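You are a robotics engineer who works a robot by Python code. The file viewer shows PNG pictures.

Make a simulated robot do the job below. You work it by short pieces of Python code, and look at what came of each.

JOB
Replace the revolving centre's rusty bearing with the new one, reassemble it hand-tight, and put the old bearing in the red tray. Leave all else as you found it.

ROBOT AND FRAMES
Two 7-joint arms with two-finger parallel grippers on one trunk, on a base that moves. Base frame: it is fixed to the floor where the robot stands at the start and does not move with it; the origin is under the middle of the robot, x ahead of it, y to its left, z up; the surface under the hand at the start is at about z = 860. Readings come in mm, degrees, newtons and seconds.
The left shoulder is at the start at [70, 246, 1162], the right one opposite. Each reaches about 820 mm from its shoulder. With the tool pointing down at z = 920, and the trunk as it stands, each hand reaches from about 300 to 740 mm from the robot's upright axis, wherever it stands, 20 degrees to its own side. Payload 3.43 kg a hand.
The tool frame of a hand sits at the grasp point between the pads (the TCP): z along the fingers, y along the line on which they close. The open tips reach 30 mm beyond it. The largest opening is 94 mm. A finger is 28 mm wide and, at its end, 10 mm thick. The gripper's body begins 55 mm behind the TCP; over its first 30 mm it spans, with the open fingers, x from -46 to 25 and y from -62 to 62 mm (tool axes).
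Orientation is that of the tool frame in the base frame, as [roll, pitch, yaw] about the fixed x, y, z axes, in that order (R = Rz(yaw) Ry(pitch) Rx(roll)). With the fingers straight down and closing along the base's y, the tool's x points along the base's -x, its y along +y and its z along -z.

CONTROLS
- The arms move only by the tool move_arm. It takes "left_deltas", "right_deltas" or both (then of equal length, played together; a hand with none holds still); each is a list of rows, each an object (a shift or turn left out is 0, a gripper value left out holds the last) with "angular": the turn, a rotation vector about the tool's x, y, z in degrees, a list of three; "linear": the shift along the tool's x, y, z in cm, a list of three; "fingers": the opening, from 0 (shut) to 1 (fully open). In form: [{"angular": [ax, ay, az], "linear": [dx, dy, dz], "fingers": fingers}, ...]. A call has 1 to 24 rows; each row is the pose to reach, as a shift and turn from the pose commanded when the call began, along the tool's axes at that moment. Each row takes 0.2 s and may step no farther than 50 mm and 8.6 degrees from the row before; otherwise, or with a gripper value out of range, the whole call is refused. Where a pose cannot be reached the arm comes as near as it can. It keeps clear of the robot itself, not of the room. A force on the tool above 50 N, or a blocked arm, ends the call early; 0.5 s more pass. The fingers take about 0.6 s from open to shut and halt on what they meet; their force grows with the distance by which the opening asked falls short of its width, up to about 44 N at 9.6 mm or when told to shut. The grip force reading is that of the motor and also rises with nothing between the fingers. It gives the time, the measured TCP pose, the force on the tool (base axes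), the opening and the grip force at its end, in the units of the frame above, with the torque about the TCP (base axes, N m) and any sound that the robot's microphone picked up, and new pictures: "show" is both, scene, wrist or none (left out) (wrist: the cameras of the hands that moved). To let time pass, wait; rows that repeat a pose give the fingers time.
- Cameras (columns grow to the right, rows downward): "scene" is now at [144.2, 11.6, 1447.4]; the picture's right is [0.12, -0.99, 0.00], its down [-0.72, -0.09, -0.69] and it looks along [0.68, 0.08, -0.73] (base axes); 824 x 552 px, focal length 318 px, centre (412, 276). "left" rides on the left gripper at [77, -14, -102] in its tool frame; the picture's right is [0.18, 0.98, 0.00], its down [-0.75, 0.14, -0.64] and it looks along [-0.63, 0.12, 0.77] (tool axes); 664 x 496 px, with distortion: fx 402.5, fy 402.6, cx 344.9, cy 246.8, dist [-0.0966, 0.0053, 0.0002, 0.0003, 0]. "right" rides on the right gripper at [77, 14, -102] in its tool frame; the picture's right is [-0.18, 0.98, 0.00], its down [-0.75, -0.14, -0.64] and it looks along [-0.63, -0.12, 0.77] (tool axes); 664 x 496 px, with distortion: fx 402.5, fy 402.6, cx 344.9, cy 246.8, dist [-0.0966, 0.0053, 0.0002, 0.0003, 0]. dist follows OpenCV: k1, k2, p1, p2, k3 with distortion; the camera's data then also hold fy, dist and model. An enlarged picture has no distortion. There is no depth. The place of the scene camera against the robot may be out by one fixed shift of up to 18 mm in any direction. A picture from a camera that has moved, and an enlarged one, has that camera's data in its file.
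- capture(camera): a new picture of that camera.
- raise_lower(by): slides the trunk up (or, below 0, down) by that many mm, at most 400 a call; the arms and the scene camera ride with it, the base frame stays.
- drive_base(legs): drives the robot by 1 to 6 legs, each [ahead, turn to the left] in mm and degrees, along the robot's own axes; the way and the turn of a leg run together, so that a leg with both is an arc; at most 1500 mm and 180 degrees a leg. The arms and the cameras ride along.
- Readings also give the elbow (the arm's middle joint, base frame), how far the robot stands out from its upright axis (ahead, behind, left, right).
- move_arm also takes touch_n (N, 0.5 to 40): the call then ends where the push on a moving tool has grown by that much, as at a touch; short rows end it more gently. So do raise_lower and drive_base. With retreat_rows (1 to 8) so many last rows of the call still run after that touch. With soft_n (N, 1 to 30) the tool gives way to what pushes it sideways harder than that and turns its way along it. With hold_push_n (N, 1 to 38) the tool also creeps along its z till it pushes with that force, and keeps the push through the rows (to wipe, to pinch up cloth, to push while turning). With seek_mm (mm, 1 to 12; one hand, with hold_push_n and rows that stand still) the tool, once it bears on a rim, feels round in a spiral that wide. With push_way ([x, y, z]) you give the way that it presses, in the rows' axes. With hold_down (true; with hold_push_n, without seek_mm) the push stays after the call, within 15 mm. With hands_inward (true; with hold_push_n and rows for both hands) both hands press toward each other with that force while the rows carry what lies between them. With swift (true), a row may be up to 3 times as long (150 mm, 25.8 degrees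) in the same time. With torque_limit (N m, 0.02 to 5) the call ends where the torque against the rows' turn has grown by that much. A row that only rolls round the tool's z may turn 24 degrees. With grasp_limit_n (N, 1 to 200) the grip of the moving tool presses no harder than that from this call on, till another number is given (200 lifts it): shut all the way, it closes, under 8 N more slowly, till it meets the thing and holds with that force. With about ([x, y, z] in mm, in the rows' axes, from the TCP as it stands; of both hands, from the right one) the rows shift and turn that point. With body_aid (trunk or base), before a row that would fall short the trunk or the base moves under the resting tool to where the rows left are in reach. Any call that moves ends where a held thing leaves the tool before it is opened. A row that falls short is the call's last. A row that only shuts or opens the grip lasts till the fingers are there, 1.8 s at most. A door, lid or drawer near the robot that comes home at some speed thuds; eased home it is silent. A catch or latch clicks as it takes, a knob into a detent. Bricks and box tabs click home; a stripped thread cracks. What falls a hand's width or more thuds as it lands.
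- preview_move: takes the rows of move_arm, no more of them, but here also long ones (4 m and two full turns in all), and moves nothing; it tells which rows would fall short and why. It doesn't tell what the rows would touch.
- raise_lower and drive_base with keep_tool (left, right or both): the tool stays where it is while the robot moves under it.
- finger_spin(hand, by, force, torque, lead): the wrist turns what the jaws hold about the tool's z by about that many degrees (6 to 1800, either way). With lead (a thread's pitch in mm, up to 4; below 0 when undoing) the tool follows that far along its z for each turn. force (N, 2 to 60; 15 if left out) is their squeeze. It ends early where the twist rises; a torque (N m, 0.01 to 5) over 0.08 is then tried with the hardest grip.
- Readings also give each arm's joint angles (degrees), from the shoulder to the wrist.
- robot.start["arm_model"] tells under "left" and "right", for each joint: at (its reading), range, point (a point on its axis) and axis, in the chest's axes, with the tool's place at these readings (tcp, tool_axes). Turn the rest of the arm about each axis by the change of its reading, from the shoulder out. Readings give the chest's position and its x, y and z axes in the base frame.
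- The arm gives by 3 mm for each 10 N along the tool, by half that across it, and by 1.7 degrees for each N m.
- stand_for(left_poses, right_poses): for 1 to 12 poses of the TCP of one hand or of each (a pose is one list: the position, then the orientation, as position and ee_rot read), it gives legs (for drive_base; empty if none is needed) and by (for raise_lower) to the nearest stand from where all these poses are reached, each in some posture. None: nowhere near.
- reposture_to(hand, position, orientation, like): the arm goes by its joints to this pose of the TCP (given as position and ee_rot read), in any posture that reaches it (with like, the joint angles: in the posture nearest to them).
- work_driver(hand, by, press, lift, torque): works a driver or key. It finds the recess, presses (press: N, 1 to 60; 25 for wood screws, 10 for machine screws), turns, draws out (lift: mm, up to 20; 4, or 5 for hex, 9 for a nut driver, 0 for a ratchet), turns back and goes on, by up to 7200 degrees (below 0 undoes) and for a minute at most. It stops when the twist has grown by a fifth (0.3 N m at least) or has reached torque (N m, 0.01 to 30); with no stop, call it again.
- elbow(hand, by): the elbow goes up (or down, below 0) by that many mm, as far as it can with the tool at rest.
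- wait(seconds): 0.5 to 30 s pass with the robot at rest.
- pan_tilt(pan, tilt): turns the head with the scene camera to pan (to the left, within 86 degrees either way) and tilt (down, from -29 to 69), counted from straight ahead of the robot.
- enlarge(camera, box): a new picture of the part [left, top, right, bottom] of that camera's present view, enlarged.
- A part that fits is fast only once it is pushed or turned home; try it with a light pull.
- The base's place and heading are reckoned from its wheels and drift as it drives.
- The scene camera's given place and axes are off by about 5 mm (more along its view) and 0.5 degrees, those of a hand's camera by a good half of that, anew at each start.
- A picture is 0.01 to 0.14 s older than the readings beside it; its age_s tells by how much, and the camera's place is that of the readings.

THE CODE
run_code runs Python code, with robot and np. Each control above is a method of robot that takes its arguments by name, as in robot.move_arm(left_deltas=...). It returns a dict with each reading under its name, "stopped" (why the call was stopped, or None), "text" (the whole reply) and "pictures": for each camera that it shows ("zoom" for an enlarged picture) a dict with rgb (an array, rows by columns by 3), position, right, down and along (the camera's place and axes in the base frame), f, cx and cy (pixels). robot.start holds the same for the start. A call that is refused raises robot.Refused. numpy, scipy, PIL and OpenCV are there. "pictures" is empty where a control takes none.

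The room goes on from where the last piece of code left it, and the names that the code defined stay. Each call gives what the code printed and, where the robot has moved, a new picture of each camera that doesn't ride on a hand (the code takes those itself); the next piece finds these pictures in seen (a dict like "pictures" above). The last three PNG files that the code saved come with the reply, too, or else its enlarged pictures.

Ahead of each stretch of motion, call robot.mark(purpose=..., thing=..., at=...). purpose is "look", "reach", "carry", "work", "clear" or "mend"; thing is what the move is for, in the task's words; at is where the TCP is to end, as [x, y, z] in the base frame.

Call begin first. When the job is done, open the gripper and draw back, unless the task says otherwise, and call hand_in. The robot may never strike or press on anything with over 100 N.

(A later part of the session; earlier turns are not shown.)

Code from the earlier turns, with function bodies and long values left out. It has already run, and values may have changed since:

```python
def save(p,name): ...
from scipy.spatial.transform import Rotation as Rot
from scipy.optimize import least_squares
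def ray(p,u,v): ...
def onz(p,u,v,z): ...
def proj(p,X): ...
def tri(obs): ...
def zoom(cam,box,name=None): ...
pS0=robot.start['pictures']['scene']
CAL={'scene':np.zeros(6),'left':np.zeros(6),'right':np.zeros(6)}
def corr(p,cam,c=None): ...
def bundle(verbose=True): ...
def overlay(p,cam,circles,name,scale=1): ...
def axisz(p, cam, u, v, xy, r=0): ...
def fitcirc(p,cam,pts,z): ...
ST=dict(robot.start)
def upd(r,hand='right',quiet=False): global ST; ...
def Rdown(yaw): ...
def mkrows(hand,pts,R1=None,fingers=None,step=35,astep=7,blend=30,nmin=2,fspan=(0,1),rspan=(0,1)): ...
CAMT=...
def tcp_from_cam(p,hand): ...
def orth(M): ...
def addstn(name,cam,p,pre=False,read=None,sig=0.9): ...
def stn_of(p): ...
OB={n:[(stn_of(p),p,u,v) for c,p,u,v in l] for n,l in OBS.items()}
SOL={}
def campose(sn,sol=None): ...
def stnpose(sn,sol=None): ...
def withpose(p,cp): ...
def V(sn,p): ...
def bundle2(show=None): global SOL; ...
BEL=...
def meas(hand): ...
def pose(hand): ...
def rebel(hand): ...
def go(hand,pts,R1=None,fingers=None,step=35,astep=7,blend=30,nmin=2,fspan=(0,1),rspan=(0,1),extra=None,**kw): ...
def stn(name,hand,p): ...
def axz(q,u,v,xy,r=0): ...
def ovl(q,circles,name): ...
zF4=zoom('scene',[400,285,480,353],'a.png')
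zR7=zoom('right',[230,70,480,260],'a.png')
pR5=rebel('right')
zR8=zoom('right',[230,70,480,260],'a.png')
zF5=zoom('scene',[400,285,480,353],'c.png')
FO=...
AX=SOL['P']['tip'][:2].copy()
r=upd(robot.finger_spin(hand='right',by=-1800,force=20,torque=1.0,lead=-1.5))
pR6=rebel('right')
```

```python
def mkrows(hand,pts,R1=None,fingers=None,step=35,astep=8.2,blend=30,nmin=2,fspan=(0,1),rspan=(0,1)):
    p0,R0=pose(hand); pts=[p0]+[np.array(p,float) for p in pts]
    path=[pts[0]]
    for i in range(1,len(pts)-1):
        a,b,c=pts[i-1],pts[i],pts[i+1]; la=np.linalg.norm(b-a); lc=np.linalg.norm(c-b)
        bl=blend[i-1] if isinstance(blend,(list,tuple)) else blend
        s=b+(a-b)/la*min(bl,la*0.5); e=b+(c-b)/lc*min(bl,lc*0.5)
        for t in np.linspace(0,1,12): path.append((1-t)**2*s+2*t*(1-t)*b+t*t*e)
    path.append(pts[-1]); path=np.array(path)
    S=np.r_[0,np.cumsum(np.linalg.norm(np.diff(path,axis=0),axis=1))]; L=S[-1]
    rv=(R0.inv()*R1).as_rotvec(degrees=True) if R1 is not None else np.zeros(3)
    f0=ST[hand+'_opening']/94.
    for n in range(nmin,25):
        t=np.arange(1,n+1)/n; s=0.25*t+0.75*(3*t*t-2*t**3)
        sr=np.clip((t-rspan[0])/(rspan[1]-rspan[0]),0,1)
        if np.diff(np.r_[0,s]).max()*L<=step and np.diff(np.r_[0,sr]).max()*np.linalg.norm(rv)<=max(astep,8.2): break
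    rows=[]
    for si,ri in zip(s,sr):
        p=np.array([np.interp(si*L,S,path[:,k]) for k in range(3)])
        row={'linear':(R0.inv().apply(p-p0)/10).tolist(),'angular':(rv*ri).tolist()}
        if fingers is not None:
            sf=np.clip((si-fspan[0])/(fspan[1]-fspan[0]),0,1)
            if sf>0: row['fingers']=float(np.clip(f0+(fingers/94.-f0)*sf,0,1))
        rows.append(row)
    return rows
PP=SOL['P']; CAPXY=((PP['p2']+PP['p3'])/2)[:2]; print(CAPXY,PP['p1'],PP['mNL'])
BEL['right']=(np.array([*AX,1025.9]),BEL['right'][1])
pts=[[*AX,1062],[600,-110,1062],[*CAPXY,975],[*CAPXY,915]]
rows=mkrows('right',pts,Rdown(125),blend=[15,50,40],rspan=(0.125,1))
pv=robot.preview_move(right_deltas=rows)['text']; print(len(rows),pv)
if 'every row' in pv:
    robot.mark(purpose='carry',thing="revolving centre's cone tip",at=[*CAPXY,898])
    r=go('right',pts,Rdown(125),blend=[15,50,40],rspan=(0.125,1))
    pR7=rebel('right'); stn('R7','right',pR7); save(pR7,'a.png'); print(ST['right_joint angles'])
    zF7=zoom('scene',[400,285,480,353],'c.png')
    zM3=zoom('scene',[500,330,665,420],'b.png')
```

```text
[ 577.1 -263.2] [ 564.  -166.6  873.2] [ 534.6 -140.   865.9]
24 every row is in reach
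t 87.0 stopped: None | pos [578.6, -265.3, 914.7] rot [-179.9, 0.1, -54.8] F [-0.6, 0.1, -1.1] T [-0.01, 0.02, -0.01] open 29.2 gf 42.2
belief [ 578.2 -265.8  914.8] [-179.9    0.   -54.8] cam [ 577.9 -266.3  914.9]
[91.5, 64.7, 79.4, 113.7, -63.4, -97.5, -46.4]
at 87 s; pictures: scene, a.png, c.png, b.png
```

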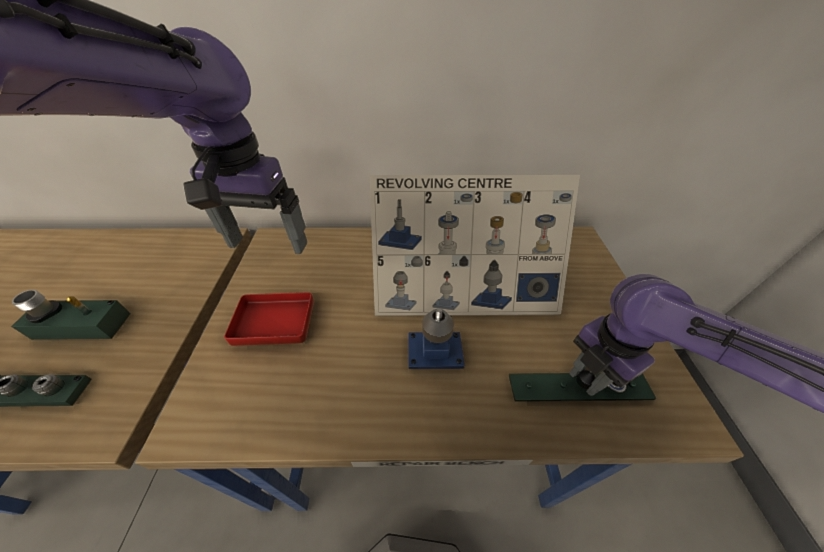

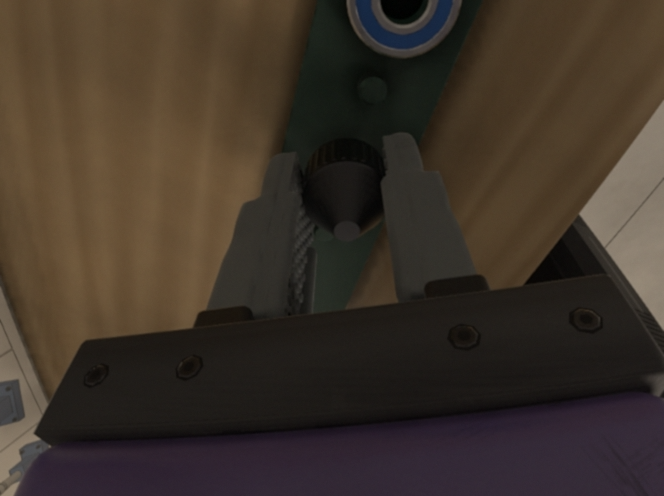

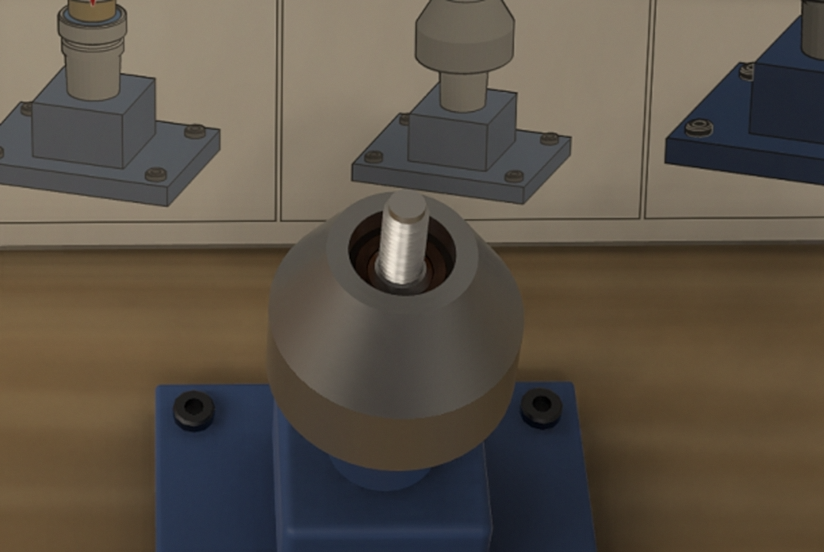

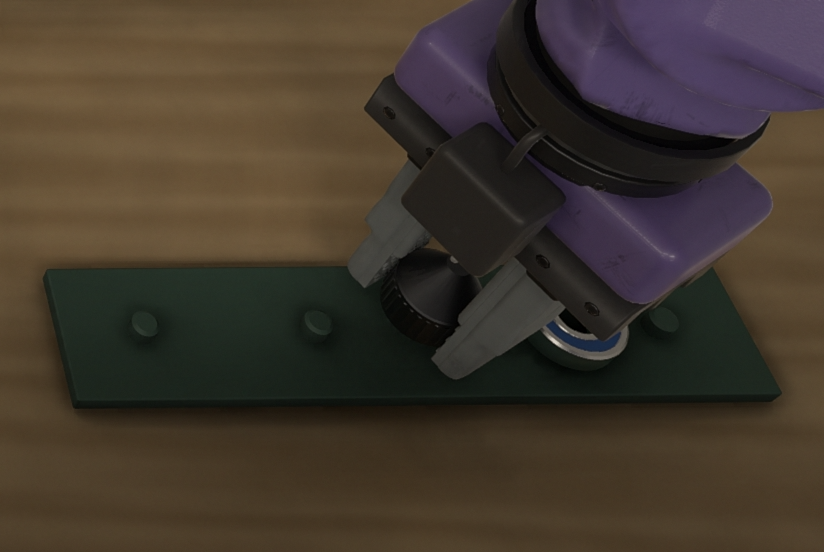

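```python
zR10=zoom('right',[280,0,500,165],'b.png')
r=go('right',[[577.3,-263.7,894]],Rdown(125),step=4,touch_n=3)
pR8=robot.capture(camera='right')['pictures']['right']; stn('R8','right',pR8)
zR11=zoom('right',[230,70,480,260],'a.png'); print(ST['chest position'],ST['right_elbow'])
```

```text
t 89.1 stopped: stopped in row 8 (right hand): the force on the tool changed by as much as was asked; the commanded pose now lies on the row's line, as far along as the tool got | pos [577.1, -263.0, 900.0] rot [180.0, 0.2, -55.2] F [0.1, 0.4, -0.8] T [-0.02, 0.0, -0.01] open 29.2 gf 42.2
belief [ 577.4 -263.6  899.8] [-180.     0.2  -55.2] cam [ 577.7 -264.2  899.6]
[120.4, -0.6, 1160.4] [341.3, -494.1, 1156.3]
at 89 s; pictures: scene, b.png, a.png
```

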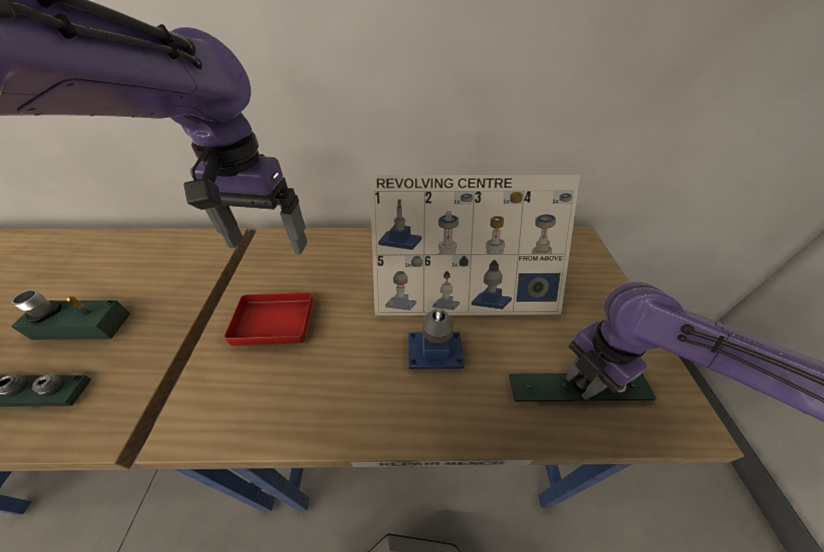

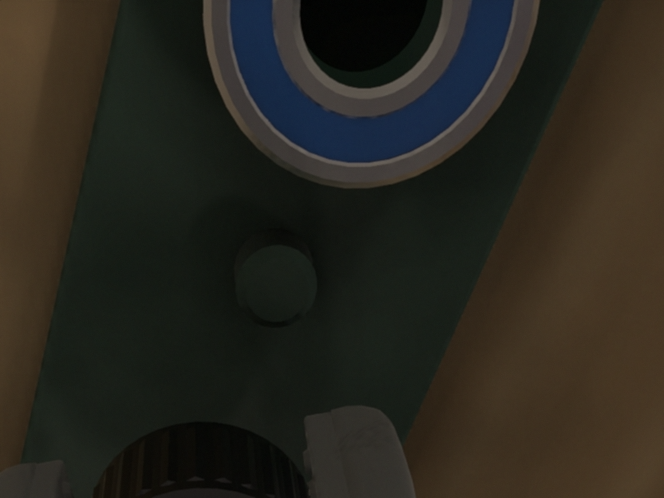

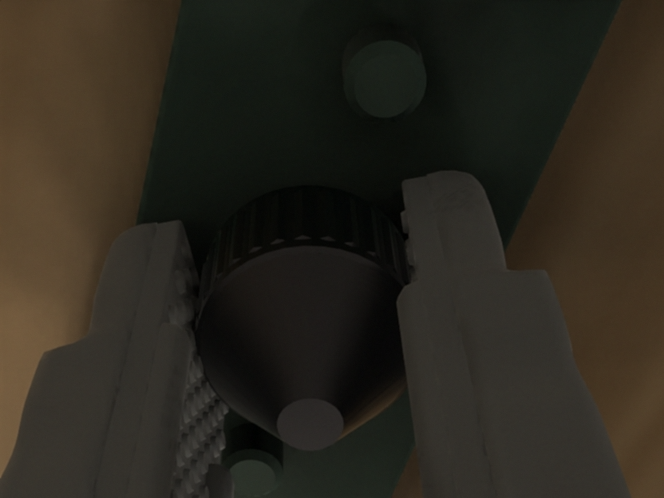

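```python
CAPP=BEL['right'][0]+[0,0,-1.0]
BEL['right']=(BEL['right'][0],Rdown(125))
r=go('right',[CAPP],None,nmin=1,extra=[None,48])
pR9=robot.capture(camera='right')['pictures']['right']; stn('R9','right',pR9)
zR12=zoom('right',[230,70,480,260],'b.png')
pts=[[*CAPP[:2],975],[595,-130,1050],[*AX,1050],[*AX,970]]
kw=dict(blend=[35,50,35],rspan=(0.25,0.8),fspan=(0.15,0.6),fingers=78,step=40)
rows=mkrows('right',pts,Rdown(98),**kw)
pv=robot.preview_move(right_deltas=rows)['text']; print(len(rows),pv)
if 'every row' in pv:
    robot.mark(purpose='reach',thing="revolving centre's housing",at=[*AX,970])
    r=go('right',pts,Rdown(98),**kw)
    pR10=rebel('right'); stn('R10','right',pR10); print(ST['right_joint angles'])
    zR13=zoom('right',[190,60,510,320],'a.png')
    zM4=zoom('scene',[500,355,665,420],'c.png')
```

```text
t 89.9 stopped: None | pos [578.0, -262.1, 897.8] rot [180.0, 0.2, -55.2] F [-0.1, -0.2, -0.3] T [0.02, 0.01, -0.01] open 48.1 gf 0.2
    left_mean force: [-0.05, -0.08, -0.13]
    right_mean force: [0.02, 0.21, 1.0]
15 every row is in reach
t 93.5 stopped: None | pos [620.4, 15.0, 966.8] rot [179.8, -0.1, -82.0] F [-0.2, -1.0, 0.2] T [0.01, -0.03, 0.01] open 78.5 gf 0.0
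belief [620.9  13.7 967.4] [179.8  -0.1 -82.1] cam [621.3  12.4 968. ]
[101.5, 12.8, 75.8, 84.1, -48.3, -95.9, -0.2]
at 93 s; pictures: scene, b.png, a.png, c.png
```

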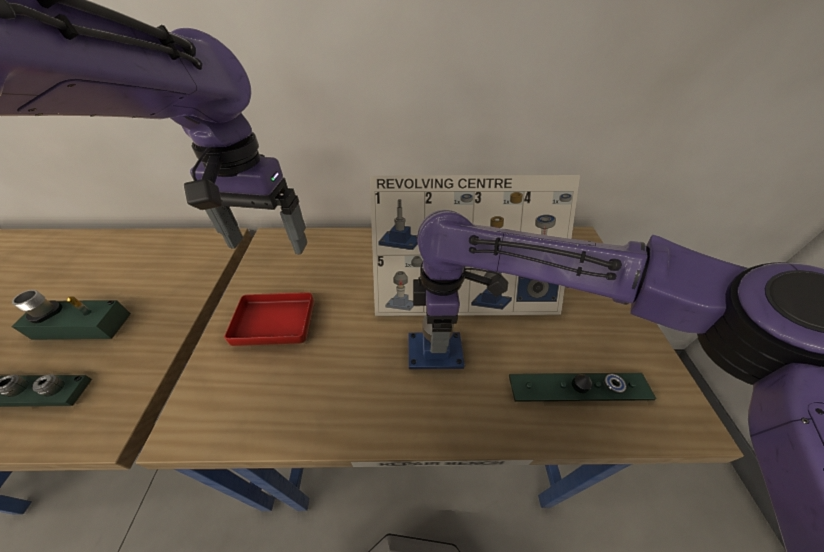

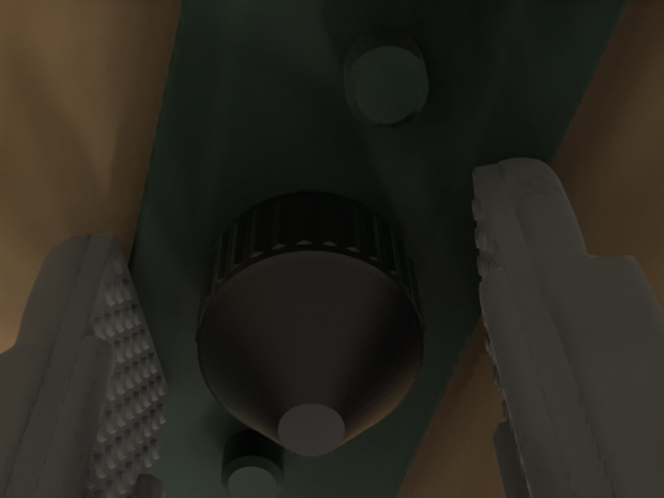

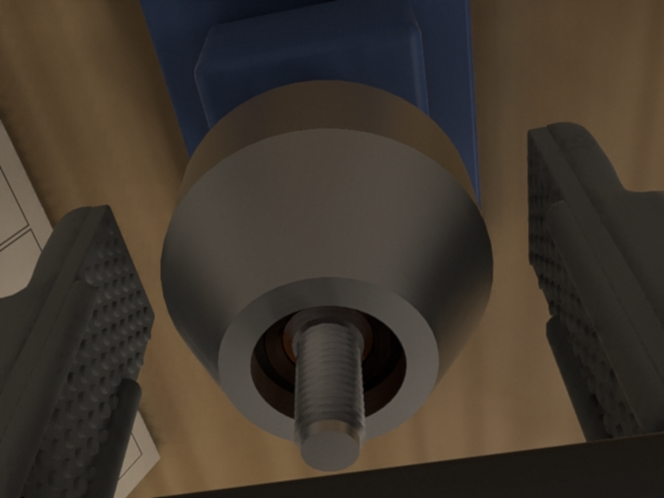

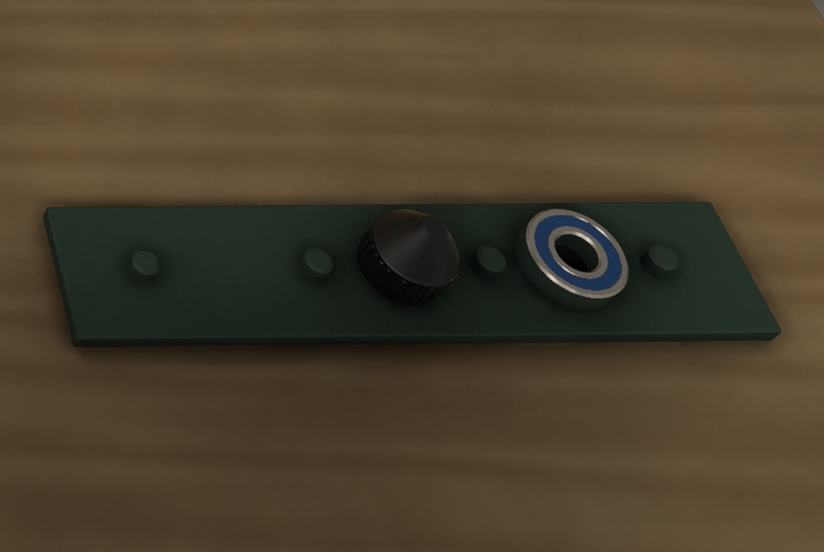

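```python
from scipy.ndimage import map_coordinates, gaussian_filter
def toolcam(hand,p,pos,R):
    R=R.as_matrix(); t,Mt=CAMT[hand]; c=CAL[hand]; cp=pos+R@t; M=R@Mt
    return withpose(p,(cp+M@c[:3],M@Rot.from_rotvec(np.radians(c[3:])).as_matrix()))
def HV(hand,p): return toolcam(hand,p,*BEL[hand])
def edgepts(q,c,r,a0,a1,w=6,n=40,thr=1.0):
    # angles counted from the side facing the camera
    img=[gaussian_filter(q['rgb'][...,k].astype(float),0.8) for k in range(3)]
    b=np.arctan2(*(q['position'][:2]-c[:2])[::-1]); t=b+np.radians(np.linspace(a0,a1,n))
    ring=lambda rr,tt: proj(q,np.stack([c[0]+rr*np.cos(tt),c[1]+rr*np.sin(tt),c[2]+0*tt],1))
    uv=ring(r,t); tg=ring(r,t+0.01)-uv; nr=np.stack([tg[:,1],-tg[:,0]],1); nr/=np.linalg.norm(nr,axis=1)[:,None]
    s=np.arange(-w,w+.01,0.25); out=[]; H,W=img[0].shape
    for a,m in zip(uv,nr):
        Q=a+s[:,None]*m
        if Q.min()<1 or Q[:,0].max()>W-2 or Q[:,1].max()>H-2: continue
        g=np.sqrt(sum(np.gradient(map_coordinates(I,[Q[:,1],Q[:,0]],order=1),0.25)**2 for I in img)); g=np.convolve(g,np.ones(5)/5,'same')
        k=g.argmax()
        if g[k]>thr and 2<k<len(s)-3: out.append(Q[k])
    return np.array(out).reshape(-1,2)
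def fitrings(q,c0,rings,freez=False,name=None,ws=(10,4,2.5)):
    # rings: (dz,r,a0,a1); returns centre
    c=np.array(c0,float)
    for w in ws:
        E=[edgepts(q,c+[0,0,dz],r,a0,a1,w) for dz,r,a0,a1 in rings]
        RY=[[ray(q,u,v) for u,v in e] for e in E]
        def f(x):
            z=x[2] if freez else c0[2]; res=[]
            for (dz,r,_,_),ry in zip(rings,RY):
                for o,d in ry: res.append(np.linalg.norm((o+d*(z+dz-o[2])/d[2])[:2]-x[:2])-r)
            return np.array(res)
        s=least_squares(f,c if freez else c[:2],loss='cauchy',f_scale=0.15)
        c=np.array([s.x[0],s.x[1],s.x[2] if freez else c0[2]])
    k=np.cumsum([0]+[len(e) for e in E])
    print('fit',np.round(c,2).tolist(),'per ring n,med,mad',[(len(e),round(float(np.median(s.fun[a:b])),2),round(float(np.median(np.abs(s.fun[a:b]))),2)) for e,a,b in zip(E,k,k[1:]) if len(e)])
    if name: ovl(q,[(c[0],c[1],c[2]+dz,r) for dz,r,_,_ in rings],name)
    return c
HR=[(0,17,-120,120),(0,12,-120,120),(-22.5,29,-90,90),(-43.5,29,-60,60)]
q=HV('right',zR13)
for ring in HR: fitrings(q,[*AX,981+ring[0]],[(0,*ring[1:])],True)
c=fitrings(q,[*AX,981],HR,True,'a.png'); print(c-BEL['right'][0])
print('shaft tip',axz(q,330,450,c))
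```

```text
fit [620.55, 13.55, 979.41] per ring n,med,mad [(38, -0.0, 0.01)]
fit [620.56, 13.31, 979.66] per ring n,med,mad [(40, -0.0, 0.0)]
fit [620.55, 12.74, 958.23] per ring n,med,mad [(39, -0.0, 0.03)]
fit [620.56, 12.64, 937.47] per ring n,med,mad [(40, 0.0, 0.0)]
fit [620.56, 12.9, 980.28] per ring n,med,mad [(38, -0.12, 0.12), (40, -0.05, 0.06), (39, 0.01, 0.04), (40, 0.05, 0.05)]
[-0.3 -0.8 12.9]
shaft tip (997.2, 0.1)
at 93 s; pictures: a.png
```

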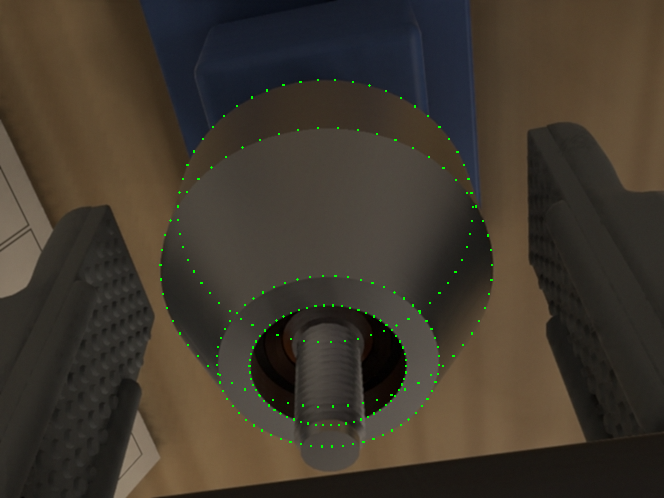

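```python
BEL['right']=(np.array([*(AX+[0.3,0.8]),967.8]),Rdown(98))
r=go('right',[[*AX,970.8]],None,nmin=1,extra=[0])
zR14=zoom('right',[190,60,510,320]); c=fitrings(HV('right',zR14),[*AX,980.5],HR,True); print(c-BEL['right'][0])
robot.mark(purpose='carry',thing="revolving centre's housing",at=[564,-166.6,899])
r=go('right',[[*AX,1012]],None,step=6,touch_n=25)
zR15=zoom('right',[190,60,510,320],'a.png'); c=fitrings(HV('right',zR15),BEL['right'][0]+[0,0,10],HR,True); print(c-BEL['right'][0])
zF8=zoom('scene',[400,290,480,358],'c.png')
```

```text
t 95.2 stopped: None | pos [620.2, 14.9, 970.3] rot [-180.0, -0.1, -82.1] F [-0.5, -0.1, 0.6] T [-0.01, 0.02, -0.01] open 57.5 gf 44.1
fit [620.27, 13.36, 981.2] per ring n,med,mad [(39, -0.1, 0.11), (40, -0.01, 0.04), (31, 0.04, 0.05), (40, 0.01, 0.09)]
[-0.1  0.3 10.4]
t 98.1 stopped: None | pos [620.4, 15.2, 1014.5] rot [-179.9, -0.1, -82.1] F [0.0, -0.1, -4.7] T [0.01, -0.02, -0.02] open 57.5 gf 43.9
fit [620.26, 13.29, 1022.54] per ring n,med,mad [(37, -0.08, 0.09), (40, -0.04, 0.04), (34, 0.0, 0.04), (37, 0.05, 0.13)]
[-0.1  0.2 10.5]
at 98 s; pictures: scene, a.png, c.png
```

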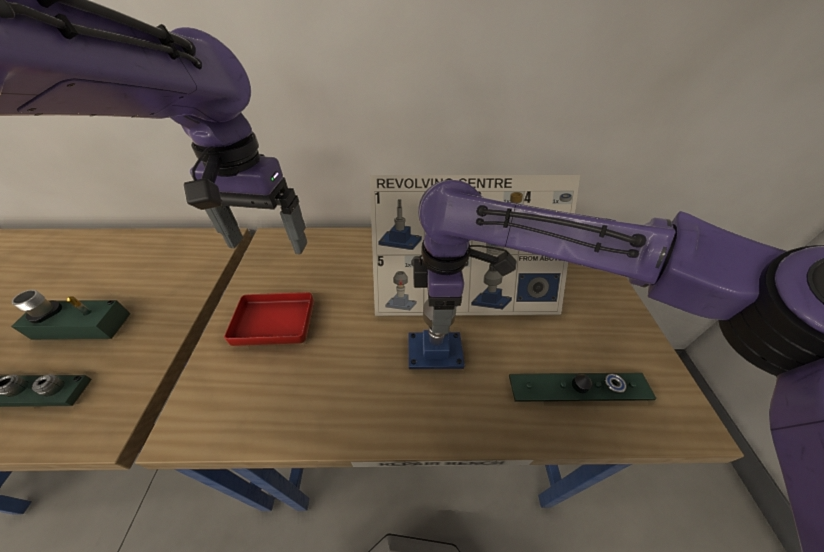

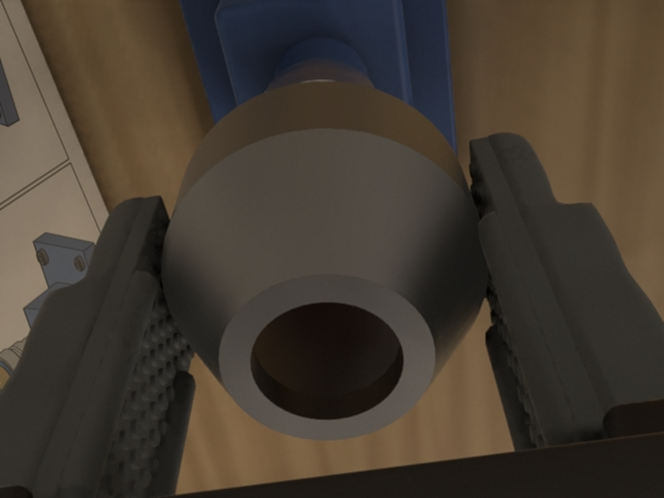

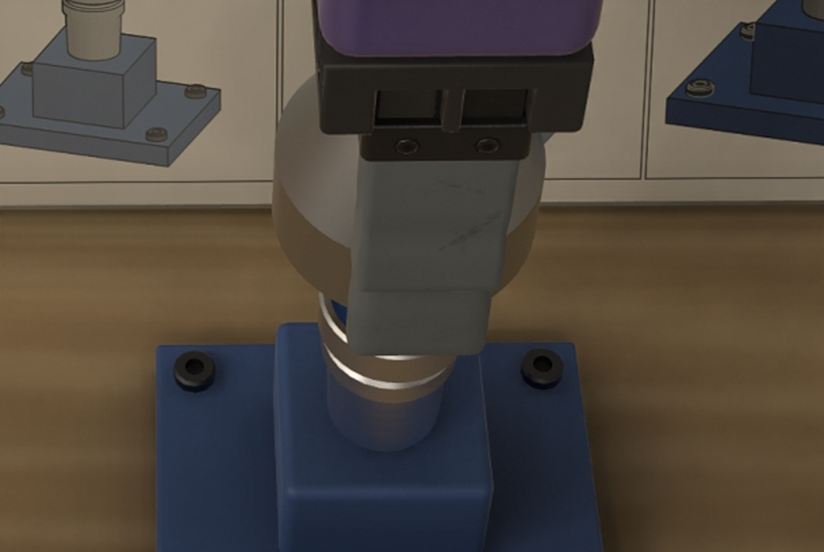

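```python
HXY=np.array([564.3,-169.0])
pts=[[*AX,1062],[585,-110,1062],[*HXY,985],[*HXY,915]]
r=go('right',pts,Rdown(98),blend=[14,50,35],step=35)
pR11=rebel('right'); stn('R11','right',pR11); save(pR11,'b.png')
BEL['right']=(BEL['right'][0],Rdown(98))
r=go('right',[[*HXY,894]],None,step=4,touch_n=5)
zR16=zoom('right',[190,0,510,320],'a.png')
zF9=zoom('scene',[400,295,480,363],'c.png')
```

```text
t 101.4 stopped: None | pos [562.3, -171.6, 914.7] rot [-179.9, -0.1, -82.1] F [-0.1, -0.4, -3.6] T [0.0, -0.02, 0.0] open 57.5 gf 43.9
belief [ 561.9 -171.8  915.1] [-180.    -0.1  -82.1] cam [ 561.5 -172.1  915.6]
t 103.5 stopped: stopped in row 8 (right hand): the force on the tool changed by as much as was asked; the commanded pose now lies on the row's line, as far along as the tool got | pos [565.2, -168.0, 900.6] rot [-180.0, -0.1, -82.1] F [0.4, 0.5, -2.0] T [0.0, 0.08, 0.0] open 57.5 gf 43.9
belief [ 565.2 -168.6  900.4] [-180.    -0.1  -82.1] cam [ 565.2 -169.3  900.2]
at 104 s; pictures: scene, b.png, a.png, c.png
```

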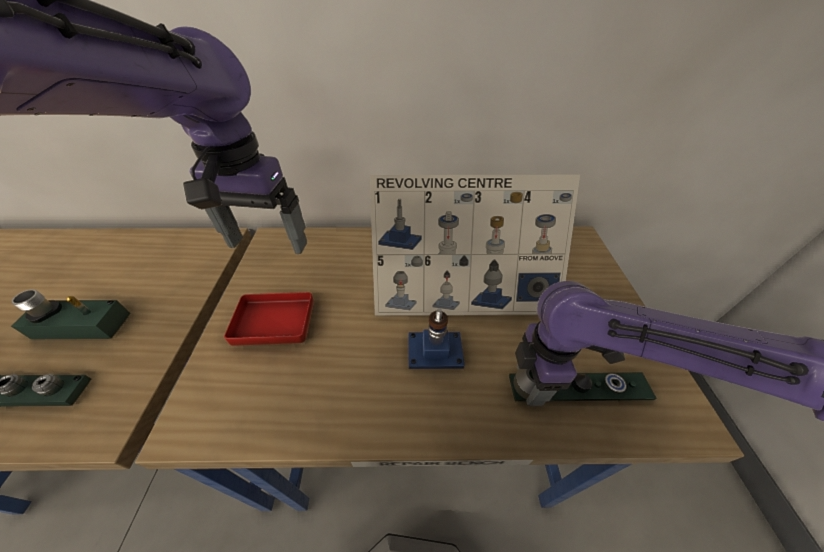

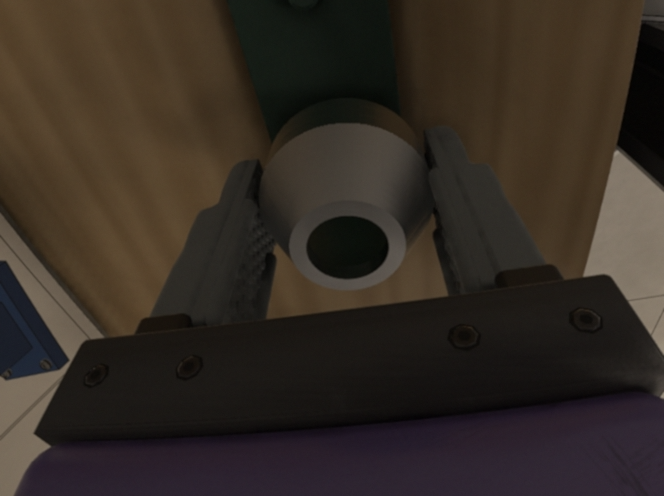

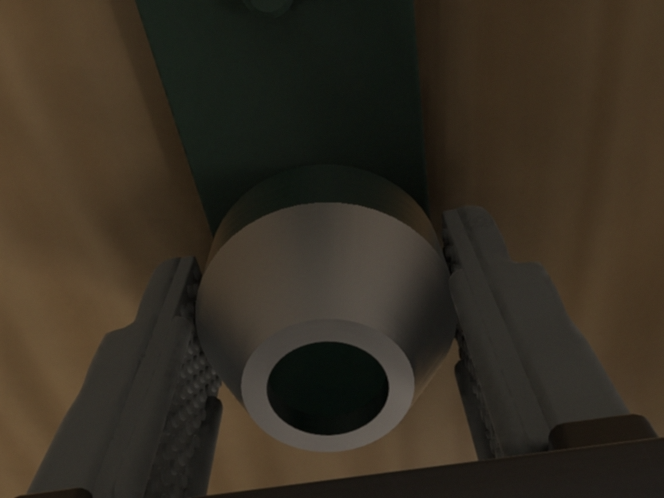

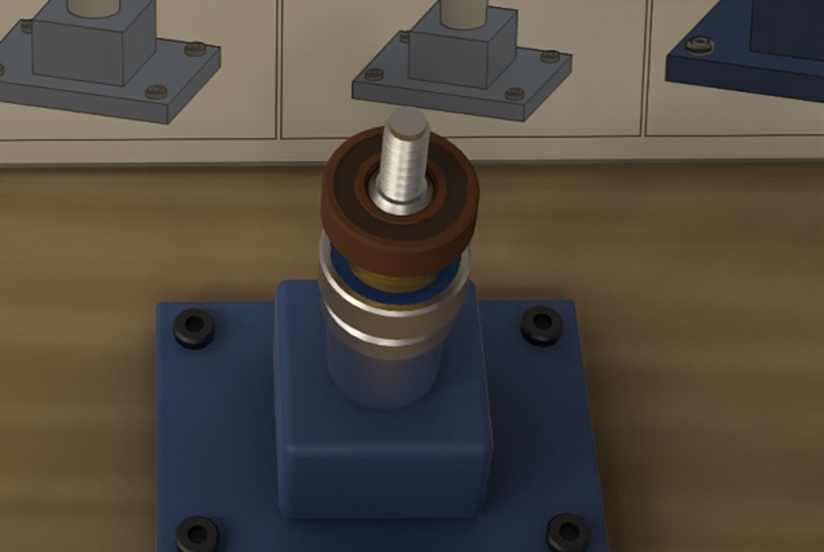

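```python
BEL['right']=(BEL['right'][0],Rdown(98))
HP=BEL['right'][0]+[0,0,-0.8]
r=go('right',[HP],None,nmin=1,extra=[76])
zR17=zoom('right',[190,60,510,320]); c=fitrings(HV('right',zR17),BEL['right'][0]+[0,0,10],HR,True,'a.png'); print(c-BEL['right'][0]); HC=c.copy()
q=corr(zF9,'scene')
print('bolts',proj(q,[PP['bFL'],PP['bFR']]))
for n,(uv,r_) in dict(tip=((407,121),0),rtop=((398,247),17),rbot=((396,277),17.5),rL=((321,195),0),rR=((480,195),0),ltop=((393,311),17),lbot=((392,340),17.5),sh=((401,214),7.5)).items(): print(n,axz(q,*uv,AX,r_))
c=fitrings(q,[*AX,976],[(0,17.5,120,240),(-10.5,17.5,-60,60),(0,14.5,-120,120)],False,'b.png')
q=V('R7',zR10)
for ring in [(0,7.5,100,260),(0,15,100,260),(0,17.5,100,260)]: c=fitrings(q,[586,-325.6,877.5],[ring],False,'c.png',ws=(12,4,2.5))
print(onz(q,277,284,873.5),PP['p3'])
q=corr(zM4,'scene'); print(onz(q,577,253,877.5),onz(q,491,259,873.2))
print((PP['tNL']+PP['tFR'])/2)
```

```text
t 104.4 stopped: None | pos [565.3, -165.6, 897.7] rot [-180.0, -0.1, -82.1] F [-0.2, -0.9, 1.2] T [-0.04, -0.01, -0.03] open 76.3 gf 0.1
fit [565.99, -169.18, 911.8] per ring n,med,mad [(40, -0.11, 0.11), (40, -0.04, 0.04), (39, 0.04, 0.04), (40, 0.0, 0.04)]
[ 0.8 -0.6 12.2]
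bolts [[192.7 324.9]
 [541.2 321.7]]
tip (998.2, 0.2)
rtop (975.5, 1.1)
rbot (964.8, 1.4)
rL (969.1, 17.2)
rR (976.0, 17.9)
ltop (950.7, 1.5)
lbot (939.7, 2.0)
sh (974.5, 1.0)
fit [618.95, 12.84, 976.0] per ring n,med,mad [(30, -0.04, 0.08), (6, 0.11, 0.18), (30, 0.01, 0.16)]
fit [586.58, -325.9, 877.5] per ring n,med,mad [(31, 0.0, 0.02)]
fit [586.67, -326.0, 877.5] per ring n,med,mad [(31, -0.0, 0.05)]
fit [586.54, -325.88, 877.5] per ring n,med,mad [(31, -0.0, 0.02)]
[ 581.7 -295.6  873.5] [ 581.5 -295.4  873.2]
[ 585.7 -325.4  877.5] [ 581.6 -295.2  873.2]
[650.  373.4 886.8]
at 104 s; pictures: scene, a.png, b.png, c.png
```

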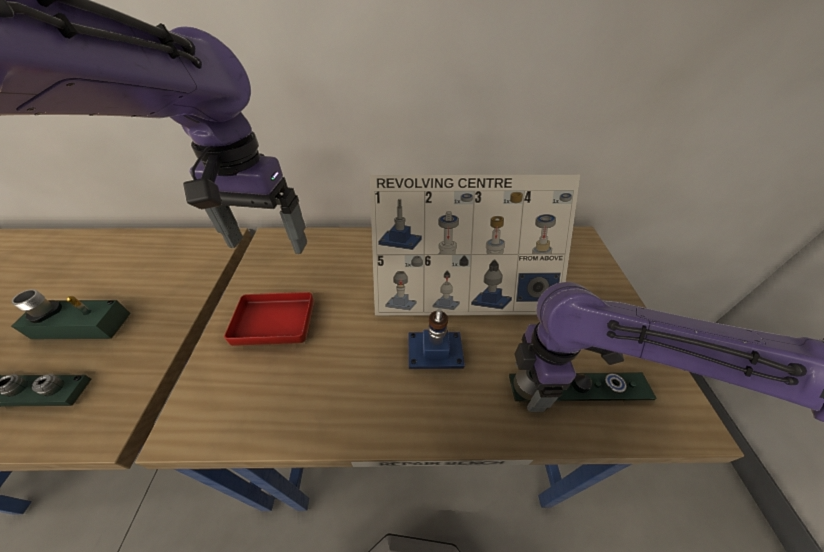

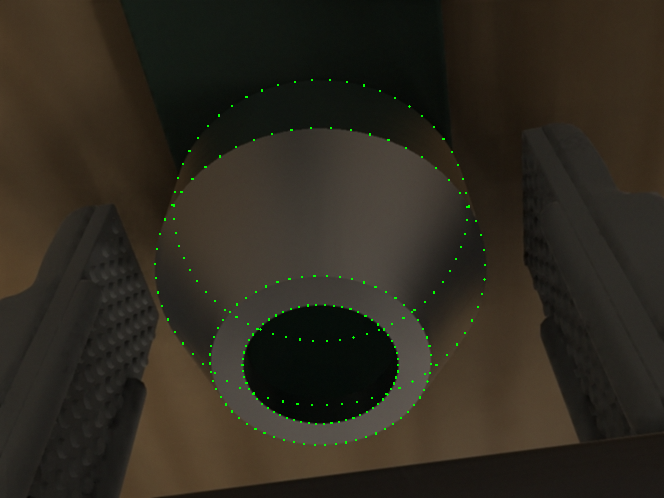

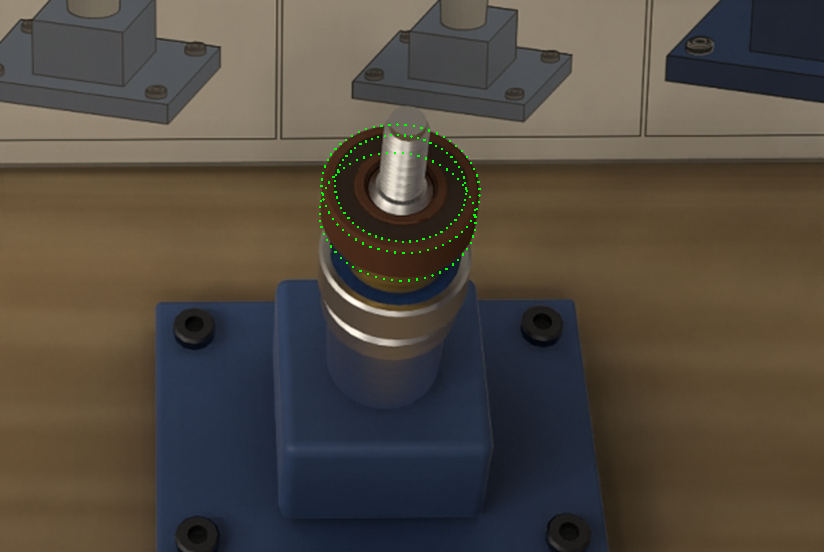

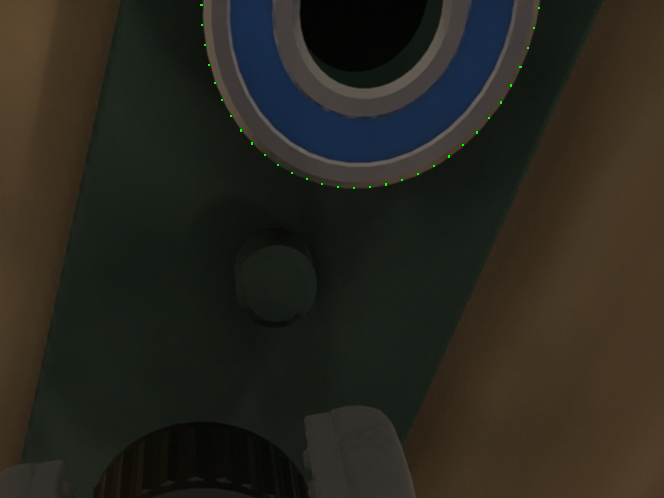

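```python
NB=np.array([586.4,-325.8])
def go2(L,R,**kw):
    n=max(len(mkrows('left',**L)),len(mkrows('right',**R)))
    rl=mkrows('left',**{**L,'nmin':n}); rr=mkrows('right',**{**R,'nmin':n})
    pv=robot.preview_move(left_deltas=rl,right_deltas=rr)['text']; print(n,pv)
    if 'every row' not in pv: return None
    r=robot.move_arm(left_deltas=rl,right_deltas=rr,**kw); upd(r,'left'); upd(r,'right')
    for h,A in (('left',L),('right',R)):
        if r['stopped'] is None: BEL[h]=(np.array(A['pts'][-1],float),A['R1'])
        else: rebel(h)
    return r
BEL['right']=(np.array([565.2,-168.0,899.0]),Rdown(98))
robot.mark(purpose='reach',thing="rusty bearing (left hand), new bearing (right hand)",at=[*AX,990])
r=go2(dict(pts=[[*AX,1085],[*AX,990]],R1=Rdown(0),fingers=58,blend=45,fspan=(0,.7)),
      dict(pts=[[565.2,-168,962],[*NB,962],[*NB,912]],R1=Rdown(98),fingers=50,blend=[20,25],fspan=(.4,.85)))
pL2=rebel('left'); stn('L2','left',pL2); pR12=rebel('right'); stn('R12','right',pR12)
zL2=zoom('left',[210,60,480,290],'a.png')
zR18=zoom('right',[230,70,480,260],'b.png')
zF10=zoom('scene',[400,295,480,363],'c.png')
```

```text
15 every row is in reach
t 108.3 stopped: None | pos [621.7, 11.7, 990.5] rot [-179.9, 0.1, -179.8] F [1.0, -0.1, -0.3] T [0.07, 0.01, 0.01] open 57.8 gf 0.2
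t 108.3 stopped: None | pos [585.0, -323.8, 911.6] rot [-179.9, -0.1, -82.0] F [-0.2, 0.0, 0.4] T [0.0, 0.04, -0.01] open 50.5 gf 0.2
belief [621.8  11.1 990. ] [-179.9    0.1 -179.8] cam [621.9  10.6 989.5]
belief [ 585.2 -324.7  911.2] [-179.9   -0.1  -82. ] cam [ 585.4 -325.6  910.7]
at 108 s; pictures: scene, a.png, b.png, c.png
```

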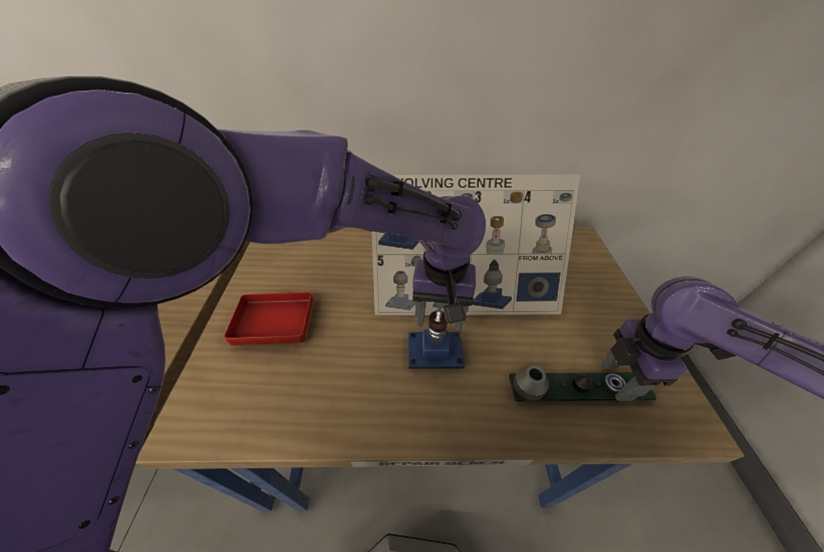

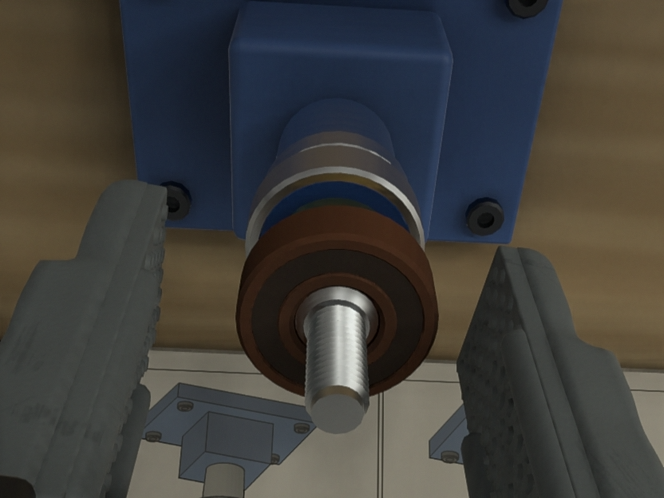

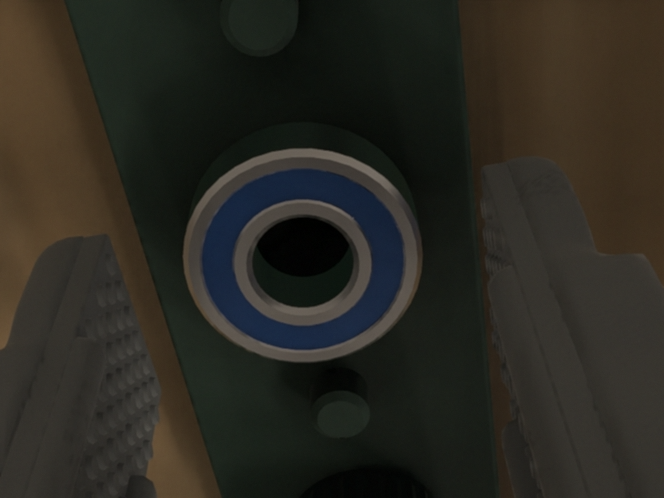

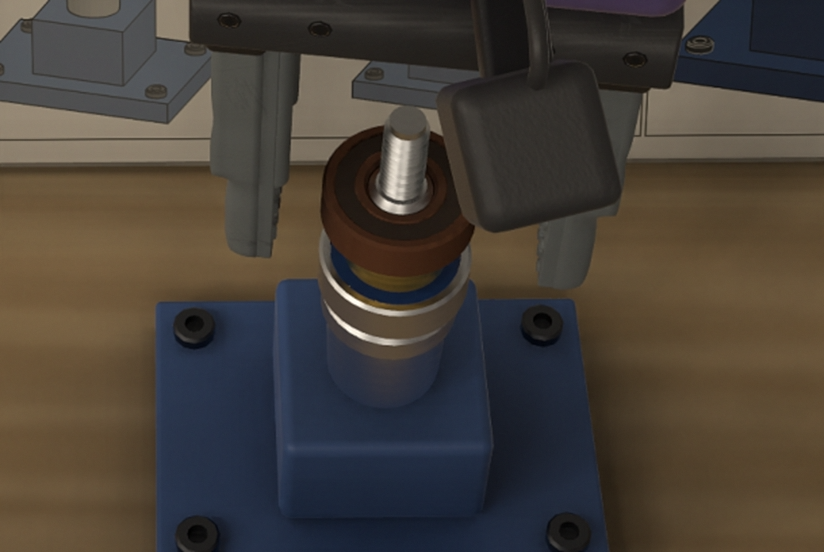

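```python
addstn('S2','scene',zF10)
OB['bFL']+=[('L2',zL2,485,218),('S2',zF10,194.5,324)]; OB['bFR']+=[('L2',zL2,171,203),('S2',zF10,543,321.5)]
OB['stip']=[('L2',zL2,337,413),('S2',zF10,407.5,122),('R10',zR13,330,451)]
FO+=[('L2','L2',zL2,166,186,1,-1,57.8),('L2','L2',zL2,499,247,1,1,57.8),('L2','L2',zL2,458,365,-1,1,57.8),('S2','L2',zF10,271,256,1,1,57.8),('S2','L2',zF10,539,285,1,-1,57.8)]
OB['p3']+=[('R7',zR10,277,284),('R12',zR18,342,417)]; OB['p4']+=[('R12',zR18,258,17)]
bundle2(['tip','stip','bFL','p3','mNL']); PP=SOL['P']
BR=[(0,14.7,-180,180),(0,10,-180,180)]
q=V('R12',zR18)
for ring in [(0,14.7,-180,180),(0,10,-180,180),(0,17.5,90,270),(0,7.5,-180,180)]:
    c=fitrings(q,[*NB,877.5],[ring],True,ws=(8,4,2.5))
c=fitrings(q,[*NB,877.5],BR,True,'b.png',ws=(8,4,2.5)); print('right off',c-stnpose('R12')[0])
q=V('L2',zL2)
c=fitrings(q,[*AX,975],[(0,14.7,-150,150),(0,10,-130,130),(-.8,17.5,90,150),(-.8,17.5,-150,-90)],True,'a.png',ws=(8,4,2.5)); print('left off',c-stnpose('L2')[0])
```

```text
cost 26.01013813416003 152 max 1.9328338700369796 199 fin [13.7  0.8 30. ] drift [-0.2 -0.5 -0. ]
scene [-6.47, -6.47, 8.75, 0.38, 0.01, -0.17] [1.07, 1.73, 1.4, 0.16, 0.1, 0.08]
left [1.17, -2.03, -5.8, -0.01, 0.08, -0.15] [0.4, 0.62, 0.89, 0.15, 0.12, 0.11]
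right [-0.13, 1.06, 3.66, 0.24, -0.03, 0.14] [0.24, 0.52, 0.79, 0.11, 0.08, 0.08]
tip [ 620.5   13.1 1015.7] [0.4 0.3 0.9]
stip [620.6  13.3 997.6] [0.6 0.4 1. ]
bFL [644.2  61.9 873.8] [0.4 0.4 1. ]
p3 [ 581.3 -295.6  873.3] [0.4 0.5 0.9]
mNL [ 534.6 -140.2  865.9] [0.6 0.5 1.1]
R8 [ 577.4 -263.6  899.8] [ 0.  0. -0.]
R9 [ 578.4 -263.4  898.1] [-0. -0.  0.]
R10 [621.   13.9 967.6] [0.1 0.2 0.2]
R11 [ 561.9 -171.8  915.1] [-0.  0. -0.]
L2 [621.5  10.9 989.9] [-0.3 -0.2 -0.1]
R12 [ 585.5 -324.7  910.9] [ 0.3  0.  -0.3]
S2 [ 264.2   11.6 1444.4] [-0.   0.2 -0. ]
fit [586.28, -326.85, 877.67] per ring n,med,mad [(38, -0.0, 0.03)]
fit [586.26, -328.27, 880.28] per ring n,med,mad [(39, 0.01, 0.05)]
fit [586.32, -327.12, 877.23] per ring n,med,mad [(39, -0.0, 0.05)]
fit [586.4, -325.37, 874.59] per ring n,med,mad [(38, 0.0, 0.01)]
fit [586.29, -327.07, 878.06] per ring n,med,mad [(38, -0.06, 0.07), (40, 0.17, 0.17)]
right off [  0.8  -2.4 -32.8]
fit [619.54, 13.12, 975.62] per ring n,med,mad [(35, -0.01, 0.05), (40, 0.16, 0.16), (40, 0.01, 0.06), (40, -0.05, 0.06)]
left off [ -1.9   2.2 -14.3]
at 108 s; pictures: b.png, a.png
```

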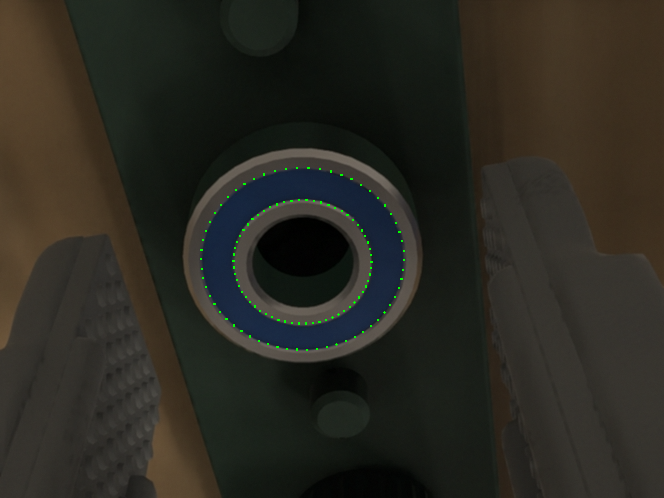

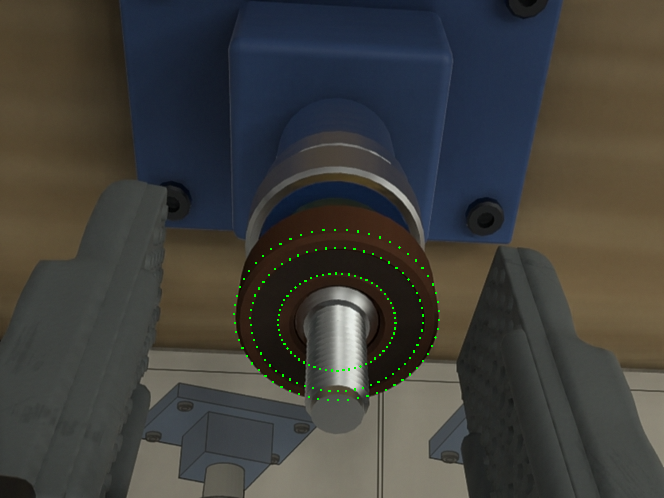

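```python
AX=PP['tip'][:2].copy(); NB=np.array([586.3,-326.8])
BEL['left']=(stnpose('L2')[0],Rdown(0)); BEL['right']=(stnpose('R12')[0],Rdown(98))
rl=mkrows('left',[[620.2,13.1,990]],nmin=4); rr=mkrows('right',[[*NB,898.3]],nmin=4)
rl.append({**rl[-1],'fingers':0}); rr.append(dict(rr[-1]))
r=robot.move_arm(left_deltas=rl,right_deltas=rr); upd(r,'left'); upd(r,'right')
BEL['left']=(np.array([620.2,13.1,990]),Rdown(0)); BEL['right']=(np.array([*NB,898.3]),Rdown(98))
BR=[(0,14.7,-180,180),(0,10.2,-180,180)]
zR19=zoom('right',[230,70,480,260]); c=fitrings(HV('right',zR19),[*NB,877.5],BR,True,'b.png',ws=(8,4,2.5)); print('right off',c-BEL['right'][0])
zL3=zoom('left',[210,60,480,290],'a.png')
```

```text
t 110.5 stopped: None | pos [620.8, 14.2, 988.5] rot [-180.0, 0.1, -179.8] F [0.1, -0.8, 1.2] T [0.0, 0.0, 0.03] open 33.7 gf 44.1
t 110.5 stopped: None | pos [587.4, -325.8, 901.9] rot [-179.9, -0.1, -82.0] F [-0.7, 0.0, -0.9] T [0.02, -0.03, 0.01] open 50.5 gf 0.1
fit [585.36, -325.94, 875.89] per ring n,med,mad [(38, -0.0, 0.03), (34, 0.02, 0.07)]
right off [ -0.9   0.9 -22.4]
at 111 s; pictures: scene, b.png, a.png
```

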